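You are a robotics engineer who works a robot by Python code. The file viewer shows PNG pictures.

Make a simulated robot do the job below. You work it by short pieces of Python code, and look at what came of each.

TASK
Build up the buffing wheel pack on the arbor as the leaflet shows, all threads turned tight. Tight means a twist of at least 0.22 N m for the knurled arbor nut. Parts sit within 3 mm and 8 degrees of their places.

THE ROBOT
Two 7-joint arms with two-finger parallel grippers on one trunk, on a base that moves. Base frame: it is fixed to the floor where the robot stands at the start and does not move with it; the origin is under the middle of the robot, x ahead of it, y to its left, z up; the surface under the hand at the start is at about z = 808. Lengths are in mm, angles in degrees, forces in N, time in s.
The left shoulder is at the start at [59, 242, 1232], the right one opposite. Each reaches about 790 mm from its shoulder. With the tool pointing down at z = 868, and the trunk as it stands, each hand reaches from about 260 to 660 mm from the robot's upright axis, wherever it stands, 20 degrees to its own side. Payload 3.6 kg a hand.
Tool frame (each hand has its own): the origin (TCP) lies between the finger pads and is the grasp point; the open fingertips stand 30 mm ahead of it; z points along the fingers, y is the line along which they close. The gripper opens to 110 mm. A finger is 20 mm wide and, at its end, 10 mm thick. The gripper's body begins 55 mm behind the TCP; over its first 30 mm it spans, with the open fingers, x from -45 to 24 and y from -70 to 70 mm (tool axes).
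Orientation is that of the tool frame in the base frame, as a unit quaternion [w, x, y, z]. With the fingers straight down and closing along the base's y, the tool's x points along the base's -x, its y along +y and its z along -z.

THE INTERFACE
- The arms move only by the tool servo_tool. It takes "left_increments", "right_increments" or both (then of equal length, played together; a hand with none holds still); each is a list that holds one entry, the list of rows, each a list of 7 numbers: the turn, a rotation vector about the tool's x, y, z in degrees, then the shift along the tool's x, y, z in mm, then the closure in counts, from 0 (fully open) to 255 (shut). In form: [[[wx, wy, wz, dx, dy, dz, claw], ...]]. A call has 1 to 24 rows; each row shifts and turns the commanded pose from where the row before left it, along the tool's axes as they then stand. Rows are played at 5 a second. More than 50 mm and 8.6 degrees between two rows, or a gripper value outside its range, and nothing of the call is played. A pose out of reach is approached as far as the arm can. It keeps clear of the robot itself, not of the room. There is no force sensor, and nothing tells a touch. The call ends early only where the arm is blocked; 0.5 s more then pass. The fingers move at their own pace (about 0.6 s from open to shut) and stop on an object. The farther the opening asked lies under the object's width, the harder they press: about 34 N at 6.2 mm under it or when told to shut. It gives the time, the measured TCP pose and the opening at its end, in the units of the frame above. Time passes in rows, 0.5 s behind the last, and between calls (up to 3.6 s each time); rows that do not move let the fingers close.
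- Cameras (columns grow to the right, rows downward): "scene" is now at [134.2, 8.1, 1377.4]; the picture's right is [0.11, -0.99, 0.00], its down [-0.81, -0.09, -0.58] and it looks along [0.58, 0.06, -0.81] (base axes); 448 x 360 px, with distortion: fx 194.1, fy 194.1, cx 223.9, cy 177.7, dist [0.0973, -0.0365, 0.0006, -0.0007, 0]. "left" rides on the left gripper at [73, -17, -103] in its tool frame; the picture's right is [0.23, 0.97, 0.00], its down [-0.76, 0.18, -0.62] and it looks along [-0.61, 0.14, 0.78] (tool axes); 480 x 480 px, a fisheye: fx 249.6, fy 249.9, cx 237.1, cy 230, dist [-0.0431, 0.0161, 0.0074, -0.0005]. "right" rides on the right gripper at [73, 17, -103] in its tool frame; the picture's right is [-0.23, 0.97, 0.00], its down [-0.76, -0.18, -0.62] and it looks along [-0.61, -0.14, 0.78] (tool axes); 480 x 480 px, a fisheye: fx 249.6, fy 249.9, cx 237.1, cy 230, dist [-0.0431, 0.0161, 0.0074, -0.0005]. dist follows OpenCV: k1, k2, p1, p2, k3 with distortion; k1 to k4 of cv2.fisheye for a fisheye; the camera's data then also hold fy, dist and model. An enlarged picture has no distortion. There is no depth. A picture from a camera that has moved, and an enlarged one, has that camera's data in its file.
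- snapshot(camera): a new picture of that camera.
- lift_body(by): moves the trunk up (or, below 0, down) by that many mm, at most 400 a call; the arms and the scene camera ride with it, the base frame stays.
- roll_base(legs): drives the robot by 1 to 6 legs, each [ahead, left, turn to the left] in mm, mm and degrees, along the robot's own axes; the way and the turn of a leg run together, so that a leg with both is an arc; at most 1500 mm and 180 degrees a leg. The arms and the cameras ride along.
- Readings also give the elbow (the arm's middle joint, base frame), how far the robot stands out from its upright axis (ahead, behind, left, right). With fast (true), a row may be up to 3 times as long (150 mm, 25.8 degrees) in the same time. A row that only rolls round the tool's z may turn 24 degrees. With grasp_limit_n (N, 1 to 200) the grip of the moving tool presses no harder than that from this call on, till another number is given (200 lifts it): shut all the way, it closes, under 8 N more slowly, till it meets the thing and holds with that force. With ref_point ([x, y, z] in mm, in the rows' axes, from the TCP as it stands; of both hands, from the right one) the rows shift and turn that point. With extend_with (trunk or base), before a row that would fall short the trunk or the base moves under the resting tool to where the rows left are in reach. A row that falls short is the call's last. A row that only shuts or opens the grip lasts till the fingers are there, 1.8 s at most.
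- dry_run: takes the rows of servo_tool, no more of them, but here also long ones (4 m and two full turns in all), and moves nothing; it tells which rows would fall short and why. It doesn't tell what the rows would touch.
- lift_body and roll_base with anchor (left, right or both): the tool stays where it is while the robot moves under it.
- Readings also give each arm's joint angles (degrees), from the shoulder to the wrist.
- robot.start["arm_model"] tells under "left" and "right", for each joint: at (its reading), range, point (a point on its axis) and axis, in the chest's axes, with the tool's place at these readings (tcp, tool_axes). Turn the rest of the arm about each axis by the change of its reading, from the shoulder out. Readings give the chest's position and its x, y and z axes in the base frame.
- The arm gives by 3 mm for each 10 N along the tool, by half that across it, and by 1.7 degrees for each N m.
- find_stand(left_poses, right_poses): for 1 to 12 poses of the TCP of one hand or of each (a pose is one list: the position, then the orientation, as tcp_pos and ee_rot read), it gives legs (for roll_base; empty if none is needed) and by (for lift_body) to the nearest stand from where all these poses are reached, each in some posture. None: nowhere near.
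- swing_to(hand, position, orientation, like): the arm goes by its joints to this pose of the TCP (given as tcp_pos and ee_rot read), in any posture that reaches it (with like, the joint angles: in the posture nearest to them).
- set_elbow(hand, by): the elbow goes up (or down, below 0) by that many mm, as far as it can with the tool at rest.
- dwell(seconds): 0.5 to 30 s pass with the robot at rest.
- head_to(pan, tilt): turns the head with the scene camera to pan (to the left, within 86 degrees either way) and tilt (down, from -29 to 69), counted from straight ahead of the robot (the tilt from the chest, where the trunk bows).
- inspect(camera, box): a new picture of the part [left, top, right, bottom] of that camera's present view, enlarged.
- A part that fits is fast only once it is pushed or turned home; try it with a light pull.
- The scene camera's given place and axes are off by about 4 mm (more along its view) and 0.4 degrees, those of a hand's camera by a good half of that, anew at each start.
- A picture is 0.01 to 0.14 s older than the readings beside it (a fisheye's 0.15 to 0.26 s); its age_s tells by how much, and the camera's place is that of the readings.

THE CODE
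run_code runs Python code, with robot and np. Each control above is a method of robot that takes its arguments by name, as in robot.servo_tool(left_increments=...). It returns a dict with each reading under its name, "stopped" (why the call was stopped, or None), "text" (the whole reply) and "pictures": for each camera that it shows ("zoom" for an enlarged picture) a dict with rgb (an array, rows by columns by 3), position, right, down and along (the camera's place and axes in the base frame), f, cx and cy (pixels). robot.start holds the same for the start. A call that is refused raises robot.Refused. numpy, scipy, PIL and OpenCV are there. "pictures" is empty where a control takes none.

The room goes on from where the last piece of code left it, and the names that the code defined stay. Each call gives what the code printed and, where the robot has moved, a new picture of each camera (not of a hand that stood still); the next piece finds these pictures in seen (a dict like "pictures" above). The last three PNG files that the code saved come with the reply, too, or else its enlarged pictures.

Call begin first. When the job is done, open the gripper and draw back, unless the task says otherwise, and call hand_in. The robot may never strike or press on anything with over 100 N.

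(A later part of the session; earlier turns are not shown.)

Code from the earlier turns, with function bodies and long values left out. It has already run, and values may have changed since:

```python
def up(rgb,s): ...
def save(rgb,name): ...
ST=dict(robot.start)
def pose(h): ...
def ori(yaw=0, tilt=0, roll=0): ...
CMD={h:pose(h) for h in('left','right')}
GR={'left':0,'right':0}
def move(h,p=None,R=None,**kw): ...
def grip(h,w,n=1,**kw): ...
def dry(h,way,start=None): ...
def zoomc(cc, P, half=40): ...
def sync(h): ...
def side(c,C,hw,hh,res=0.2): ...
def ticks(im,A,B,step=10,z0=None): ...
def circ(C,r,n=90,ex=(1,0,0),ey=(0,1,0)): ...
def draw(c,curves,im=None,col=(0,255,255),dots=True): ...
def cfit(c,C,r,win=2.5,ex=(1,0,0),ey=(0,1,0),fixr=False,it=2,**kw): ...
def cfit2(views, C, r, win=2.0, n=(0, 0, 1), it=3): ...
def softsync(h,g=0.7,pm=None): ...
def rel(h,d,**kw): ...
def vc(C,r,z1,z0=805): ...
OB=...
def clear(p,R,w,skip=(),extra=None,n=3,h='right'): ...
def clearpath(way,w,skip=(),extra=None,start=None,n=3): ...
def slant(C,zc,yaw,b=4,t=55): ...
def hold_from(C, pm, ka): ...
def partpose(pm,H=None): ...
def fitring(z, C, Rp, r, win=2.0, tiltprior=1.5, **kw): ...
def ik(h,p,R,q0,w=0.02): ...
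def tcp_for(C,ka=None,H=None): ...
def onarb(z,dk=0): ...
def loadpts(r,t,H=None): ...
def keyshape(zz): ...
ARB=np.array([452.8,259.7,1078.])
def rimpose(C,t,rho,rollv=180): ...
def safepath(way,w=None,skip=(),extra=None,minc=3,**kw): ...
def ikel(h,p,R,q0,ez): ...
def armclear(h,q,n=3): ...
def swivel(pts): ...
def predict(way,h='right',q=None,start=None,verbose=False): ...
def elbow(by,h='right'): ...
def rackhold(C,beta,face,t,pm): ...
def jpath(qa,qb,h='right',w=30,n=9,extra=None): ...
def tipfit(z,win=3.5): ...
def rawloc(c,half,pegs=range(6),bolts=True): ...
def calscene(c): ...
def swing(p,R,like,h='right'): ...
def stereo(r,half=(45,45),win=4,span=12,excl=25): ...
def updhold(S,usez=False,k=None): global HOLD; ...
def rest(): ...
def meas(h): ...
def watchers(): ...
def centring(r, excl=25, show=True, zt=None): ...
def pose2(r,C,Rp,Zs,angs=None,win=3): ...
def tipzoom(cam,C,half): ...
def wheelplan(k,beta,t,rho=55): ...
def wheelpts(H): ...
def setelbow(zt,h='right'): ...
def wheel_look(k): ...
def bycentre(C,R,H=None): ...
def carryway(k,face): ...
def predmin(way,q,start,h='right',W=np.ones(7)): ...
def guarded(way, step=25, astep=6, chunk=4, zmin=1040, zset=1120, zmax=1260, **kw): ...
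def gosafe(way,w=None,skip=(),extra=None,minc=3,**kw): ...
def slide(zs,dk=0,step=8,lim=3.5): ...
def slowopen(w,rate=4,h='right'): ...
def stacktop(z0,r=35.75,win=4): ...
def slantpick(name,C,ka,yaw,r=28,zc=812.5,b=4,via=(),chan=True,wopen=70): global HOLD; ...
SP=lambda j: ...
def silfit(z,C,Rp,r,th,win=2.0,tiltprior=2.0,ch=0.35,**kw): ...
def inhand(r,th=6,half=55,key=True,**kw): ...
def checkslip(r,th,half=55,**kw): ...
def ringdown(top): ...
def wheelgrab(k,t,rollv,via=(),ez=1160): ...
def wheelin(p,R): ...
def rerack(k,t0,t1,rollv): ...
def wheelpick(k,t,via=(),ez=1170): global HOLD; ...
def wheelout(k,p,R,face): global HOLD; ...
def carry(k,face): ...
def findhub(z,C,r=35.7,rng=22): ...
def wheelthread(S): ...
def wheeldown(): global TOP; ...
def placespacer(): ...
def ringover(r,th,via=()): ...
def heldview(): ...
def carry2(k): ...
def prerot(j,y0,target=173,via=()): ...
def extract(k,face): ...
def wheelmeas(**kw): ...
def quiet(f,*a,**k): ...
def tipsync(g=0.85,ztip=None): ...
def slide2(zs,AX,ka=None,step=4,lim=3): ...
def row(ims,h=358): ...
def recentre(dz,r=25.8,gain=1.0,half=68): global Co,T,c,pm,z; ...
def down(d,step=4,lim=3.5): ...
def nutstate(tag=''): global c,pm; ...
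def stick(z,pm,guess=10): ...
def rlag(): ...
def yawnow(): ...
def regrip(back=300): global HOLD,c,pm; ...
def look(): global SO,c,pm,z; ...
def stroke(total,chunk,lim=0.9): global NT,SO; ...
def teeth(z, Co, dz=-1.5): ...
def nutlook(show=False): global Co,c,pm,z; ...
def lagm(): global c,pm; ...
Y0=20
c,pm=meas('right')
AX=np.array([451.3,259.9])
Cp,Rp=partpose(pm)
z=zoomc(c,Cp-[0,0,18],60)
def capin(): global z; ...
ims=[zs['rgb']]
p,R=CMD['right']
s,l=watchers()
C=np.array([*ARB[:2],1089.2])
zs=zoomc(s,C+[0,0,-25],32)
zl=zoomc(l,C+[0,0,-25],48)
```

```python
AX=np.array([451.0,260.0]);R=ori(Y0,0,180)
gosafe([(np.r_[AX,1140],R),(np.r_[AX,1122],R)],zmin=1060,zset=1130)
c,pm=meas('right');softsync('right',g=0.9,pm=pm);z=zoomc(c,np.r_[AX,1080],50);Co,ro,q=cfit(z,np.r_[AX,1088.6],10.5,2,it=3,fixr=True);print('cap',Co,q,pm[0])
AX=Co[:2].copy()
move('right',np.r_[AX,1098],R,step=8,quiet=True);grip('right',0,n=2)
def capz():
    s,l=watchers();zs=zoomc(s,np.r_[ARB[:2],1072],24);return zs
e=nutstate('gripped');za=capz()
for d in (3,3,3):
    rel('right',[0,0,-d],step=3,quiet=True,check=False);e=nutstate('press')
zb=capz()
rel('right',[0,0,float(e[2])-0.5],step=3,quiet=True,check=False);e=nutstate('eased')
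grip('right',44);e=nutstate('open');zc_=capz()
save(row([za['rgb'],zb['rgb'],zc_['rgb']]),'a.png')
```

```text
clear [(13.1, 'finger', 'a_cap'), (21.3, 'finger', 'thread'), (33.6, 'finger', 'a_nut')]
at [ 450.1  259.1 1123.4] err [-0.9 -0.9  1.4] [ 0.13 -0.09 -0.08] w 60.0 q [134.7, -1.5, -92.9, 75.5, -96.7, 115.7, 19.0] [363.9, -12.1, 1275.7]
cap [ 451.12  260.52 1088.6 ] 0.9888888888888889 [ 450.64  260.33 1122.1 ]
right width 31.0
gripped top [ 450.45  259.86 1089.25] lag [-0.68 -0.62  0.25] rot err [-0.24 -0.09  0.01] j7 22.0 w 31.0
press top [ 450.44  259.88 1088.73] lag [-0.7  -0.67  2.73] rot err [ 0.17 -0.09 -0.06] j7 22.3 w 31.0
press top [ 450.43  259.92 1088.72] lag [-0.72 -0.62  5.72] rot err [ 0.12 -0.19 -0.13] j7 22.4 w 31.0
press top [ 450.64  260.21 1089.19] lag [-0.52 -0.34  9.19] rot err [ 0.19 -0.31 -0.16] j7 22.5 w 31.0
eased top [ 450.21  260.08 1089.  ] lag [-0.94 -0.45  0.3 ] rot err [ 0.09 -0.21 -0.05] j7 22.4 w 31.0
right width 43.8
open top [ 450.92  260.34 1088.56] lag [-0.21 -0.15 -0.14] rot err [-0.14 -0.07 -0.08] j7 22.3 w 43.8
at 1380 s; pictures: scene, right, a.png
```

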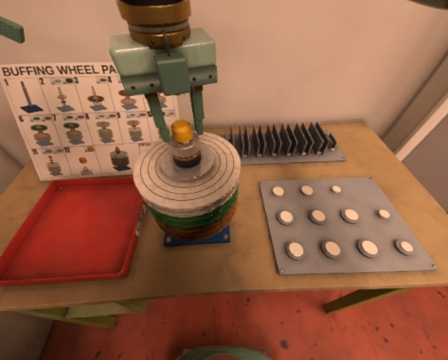

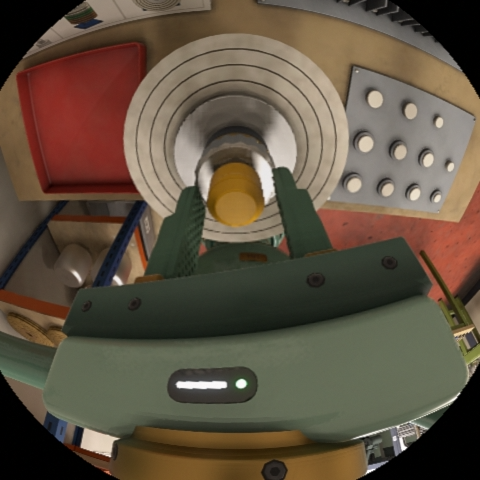

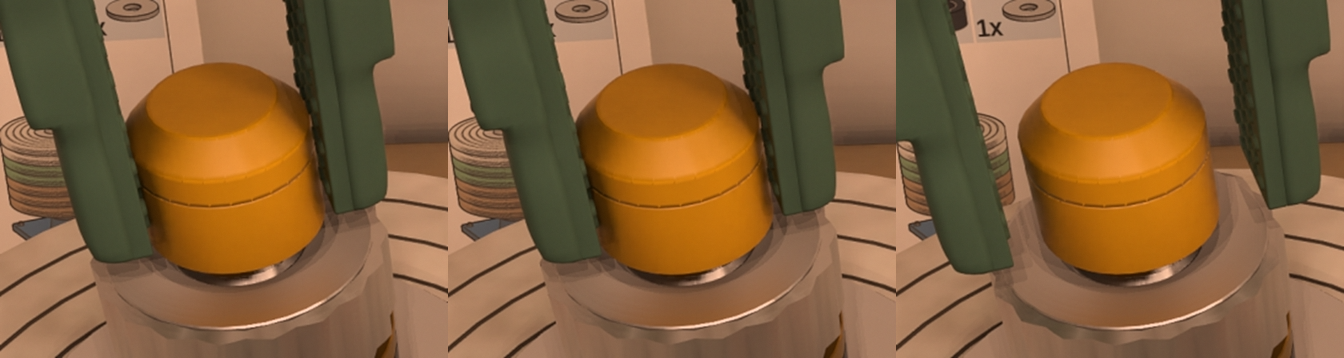

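```python
grip('right',0,n=8,grasp_limit_n=1.5)
e=nutstate('weak grip');za=capz()
rel('right',[0,0,6],step=1.5,quiet=True,check=False);e=nutstate('lifted');zb=capz()
save(row([za['rgb'],zb['rgb']]),'a.png')
```

```text
right width 31.8
weak grip top [ 449.52  259.88 1089.01] lag [-1.59 -0.6   0.32] rot err [-0.29  0.06 -0.08] j7 22.2 w 31.8
lifted top [ 449.84  260.92 1093.41] lag [-1.28  0.43 -1.29] rot err [-0.19  0.02 -0.16] j7 21.6 w 31.5
at 1385 s; pictures: scene, right, a.png
```

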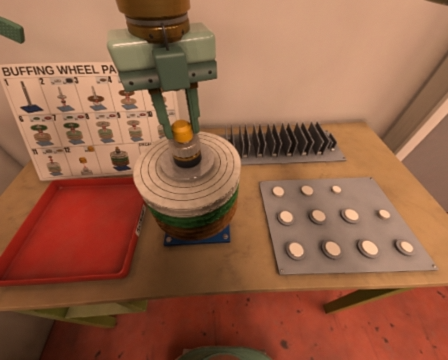

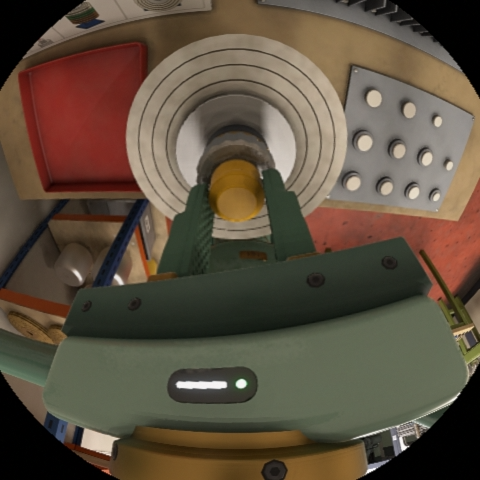

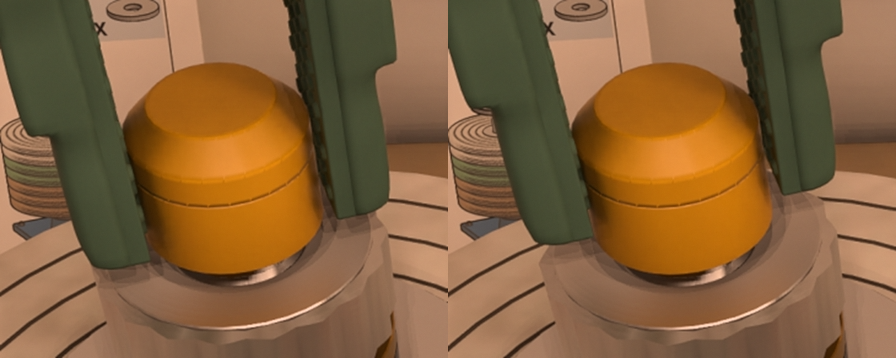

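```python
grip('right',70,n=3,grasp_limit_n=200);softsync('right')
p,R=CMD['right']
move('right',p+[0,0,15],R,step=7,quiet=True)
gosafe([(np.r_[p[:2],1140],R),(np.array([440,120,1145.]),R),(np.array([420,-80,1100.]),ori(0,0,180))],zmin=1060,zset=1130)
grip('right',110)
sync('left');print(CMD['left'][0],GR['left'])
wayL=[(np.array([430,480,1100.]),ori(-88,75,180)),(np.array([430,480,1020.]),ori(-86,85,180))]
print(dry('left',wayL))
for p_,R_ in wayL: print(clear(p_,R_,ST['left_width'],h='left'))
print(ST['left_elbow'],ST['left_joint angles'])
```

```text
right width 69.6
clear [(20.7, 'finger', 'a_cap'), (30.4, 'finger', 'thread'), (41.4, 'finger', 'a_nut')]
at [ 417.5  -80.5 1101.5] err [-2.5 -0.5  1.5] [ 0.23 -0.11  0.11] w 69.6 q [142.4, 58.8, -102.5, 116.1, -106.1, 124.9, 13.6] [248.0, -305.6, 1227.5]
right width 109.5
[ 440.95  477.97 1201.16] 0
every row is in reach
[(91.3, 'body', 'leaflet'), (96.4, 'finger', 'leaflet'), (125.8, 'finger', 'stack')]
[(91.7, 'finger', 'leaflet'), (92.7, 'body', 'leaflet'), (98.1, 'finger', 'stack')]
[199.9, 726.1, 1153.5] [123.1, 74.5, -80.2, 97.1, -60.2, 102.2, -84.6]
at 1393 s; pictures: scene, right
```

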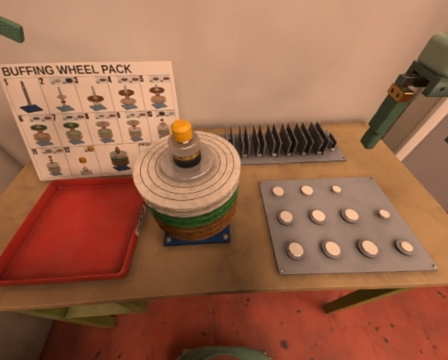

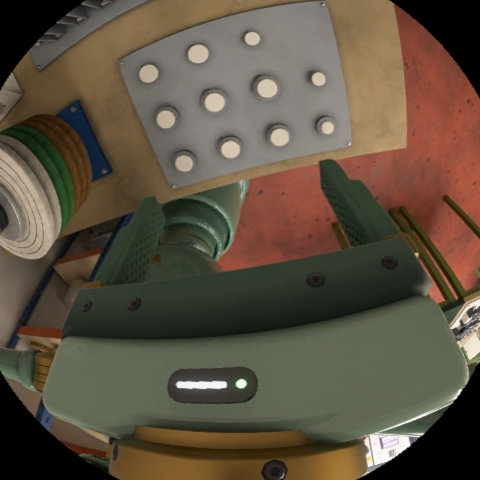

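```python
wayL=[(np.array([430,480,1100.]),ori(-88,75,180)),(np.array([425,475,1040.]),ori(-86,82,180)),(np.array([420,470,985.]),ori(-84,86,180))]
print(dry('left',wayL))
for p_,R_ in wayL:
    print(clear(p_,R_,ST['left_width'],h='left'))
    move('left',p_,R_,step=20,quiet=True);print(ST['left_elbow'],armclear('left',ST['left_joint angles'],2))
    if ST['left_elbow'][0]<80 or ST['left_elbow'][2]<950: print('elbow');break
c,pm=meas('left')
z=zoomc(c,np.r_[ARB[:2],1050],50);im,A,B=side(z,np.r_[ARB[:2],1050],55,50,0.14)
z2=zoomc(c,np.r_[ARB[:2],945],135)
save(ticks(im,A,B),'a.png');save(z2['rgb'],'b.png')
```

```text
every row is in reach
[(91.3, 'body', 'leaflet'), (96.4, 'finger', 'leaflet'), (125.8, 'finger', 'stack')]
[143.4, 739.6, 1115.1] [(131.0, 'wr', 'leaflet'), (146.8, 'fore', 'leaflet')]
[(95.5, 'finger', 'stack'), (96.9, 'finger', 'leaflet'), (97.9, 'body', 'leaflet')]
[134.9, 742.1, 1107.3] [(123.8, 'wr', 'leaflet'), (135.0, 'fore', 'leaflet')]
[(87.3, 'finger', 'stack'), (102.1, 'finger', 'leaflet'), (105.1, 'body', 'leaflet')]
[142.7, 744.2, 1094.8] [(112.2, 'wr', 'tray'), (126.4, 'fore', 'tray')]
at 1397 s; pictures: scene, left, a.png, b.png
```

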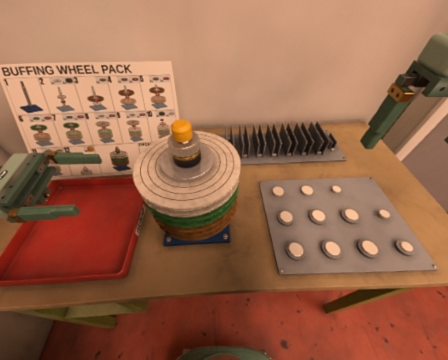

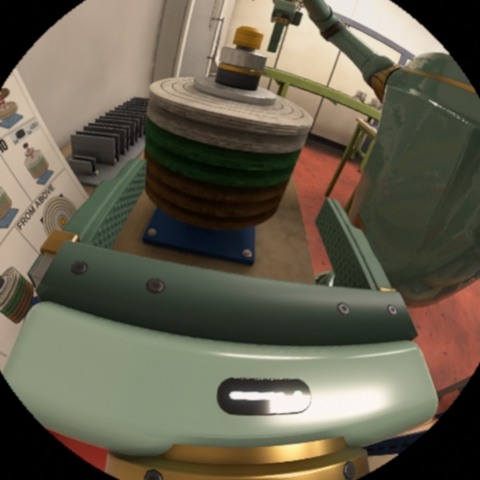

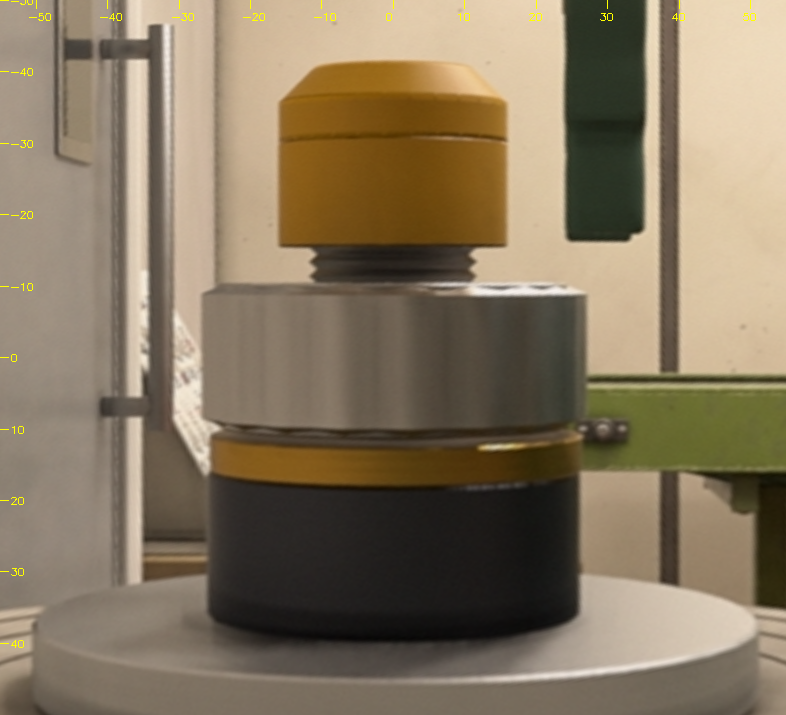

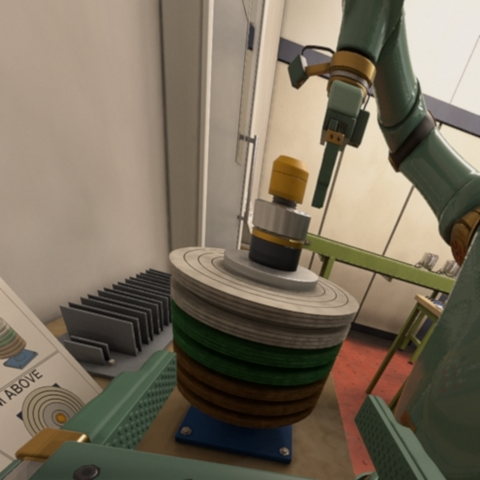

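```python
for p_,R_ in [(np.array([425,475,1040.]),ori(-86,82,180)),(np.array([430,480,1100.]),ori(-88,75,180)),(np.array([430,500,1200.]),ori(-90,60,180))]:
    move('left',p_,R_,step=20,quiet=True)
print(pose('left')[0],ST['left_width'],ST['left_elbow'],pose('right')[0],ST['right_width'])
robot.dwell(seconds=2)
r1=robot.inspect(camera='scene',box=[115,105,265,255])['pictures']['zoom']['rgb'];r2=robot.inspect(camera='scene',box=[98,138,143,180])['pictures']['zoom']['rgb']
h=min(r1.shape[0],r2.shape[0]);save(up(row([r1,r2],h),2),'a.png')
```

```text
[ 428.3  500.4 1199.1] 110.1 [190.2, 725.2, 1140.0] [ 419.4  -78.2 1101.6] 109.5
at 1403 s; pictures: scene, left, a.png
```

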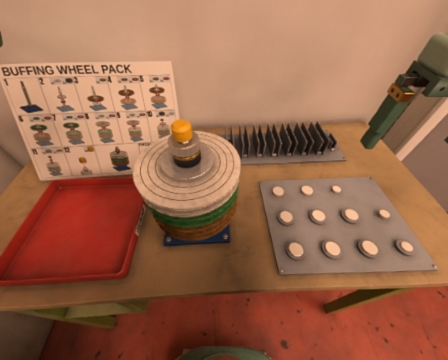

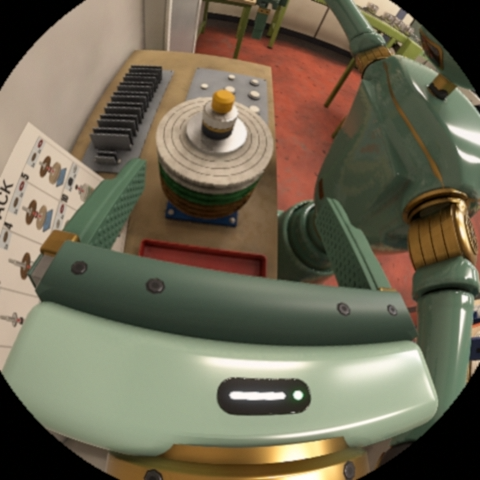

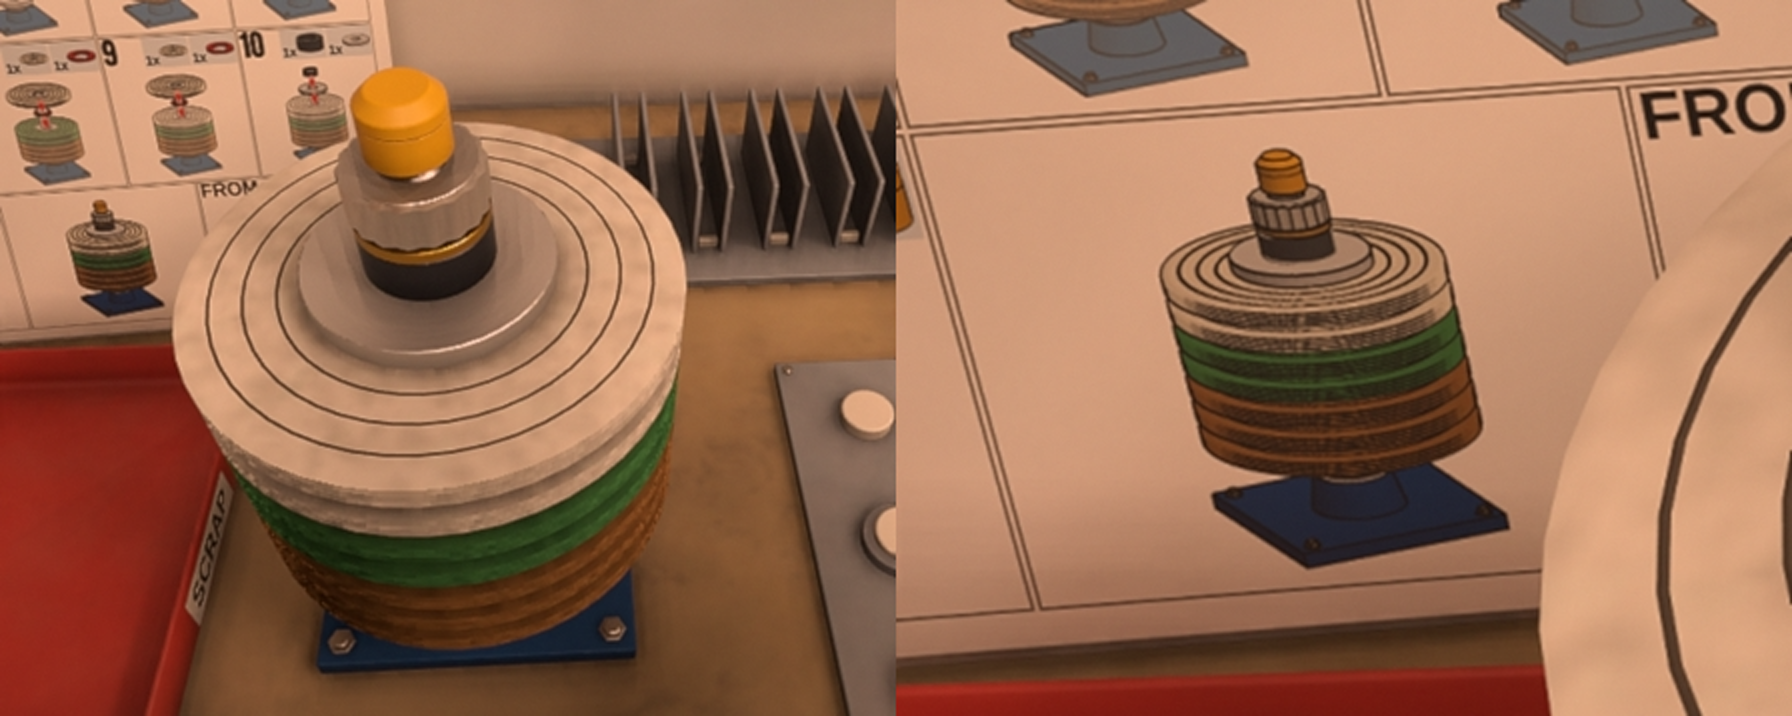

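Request:
hand_in()

```text
Handed in.
```

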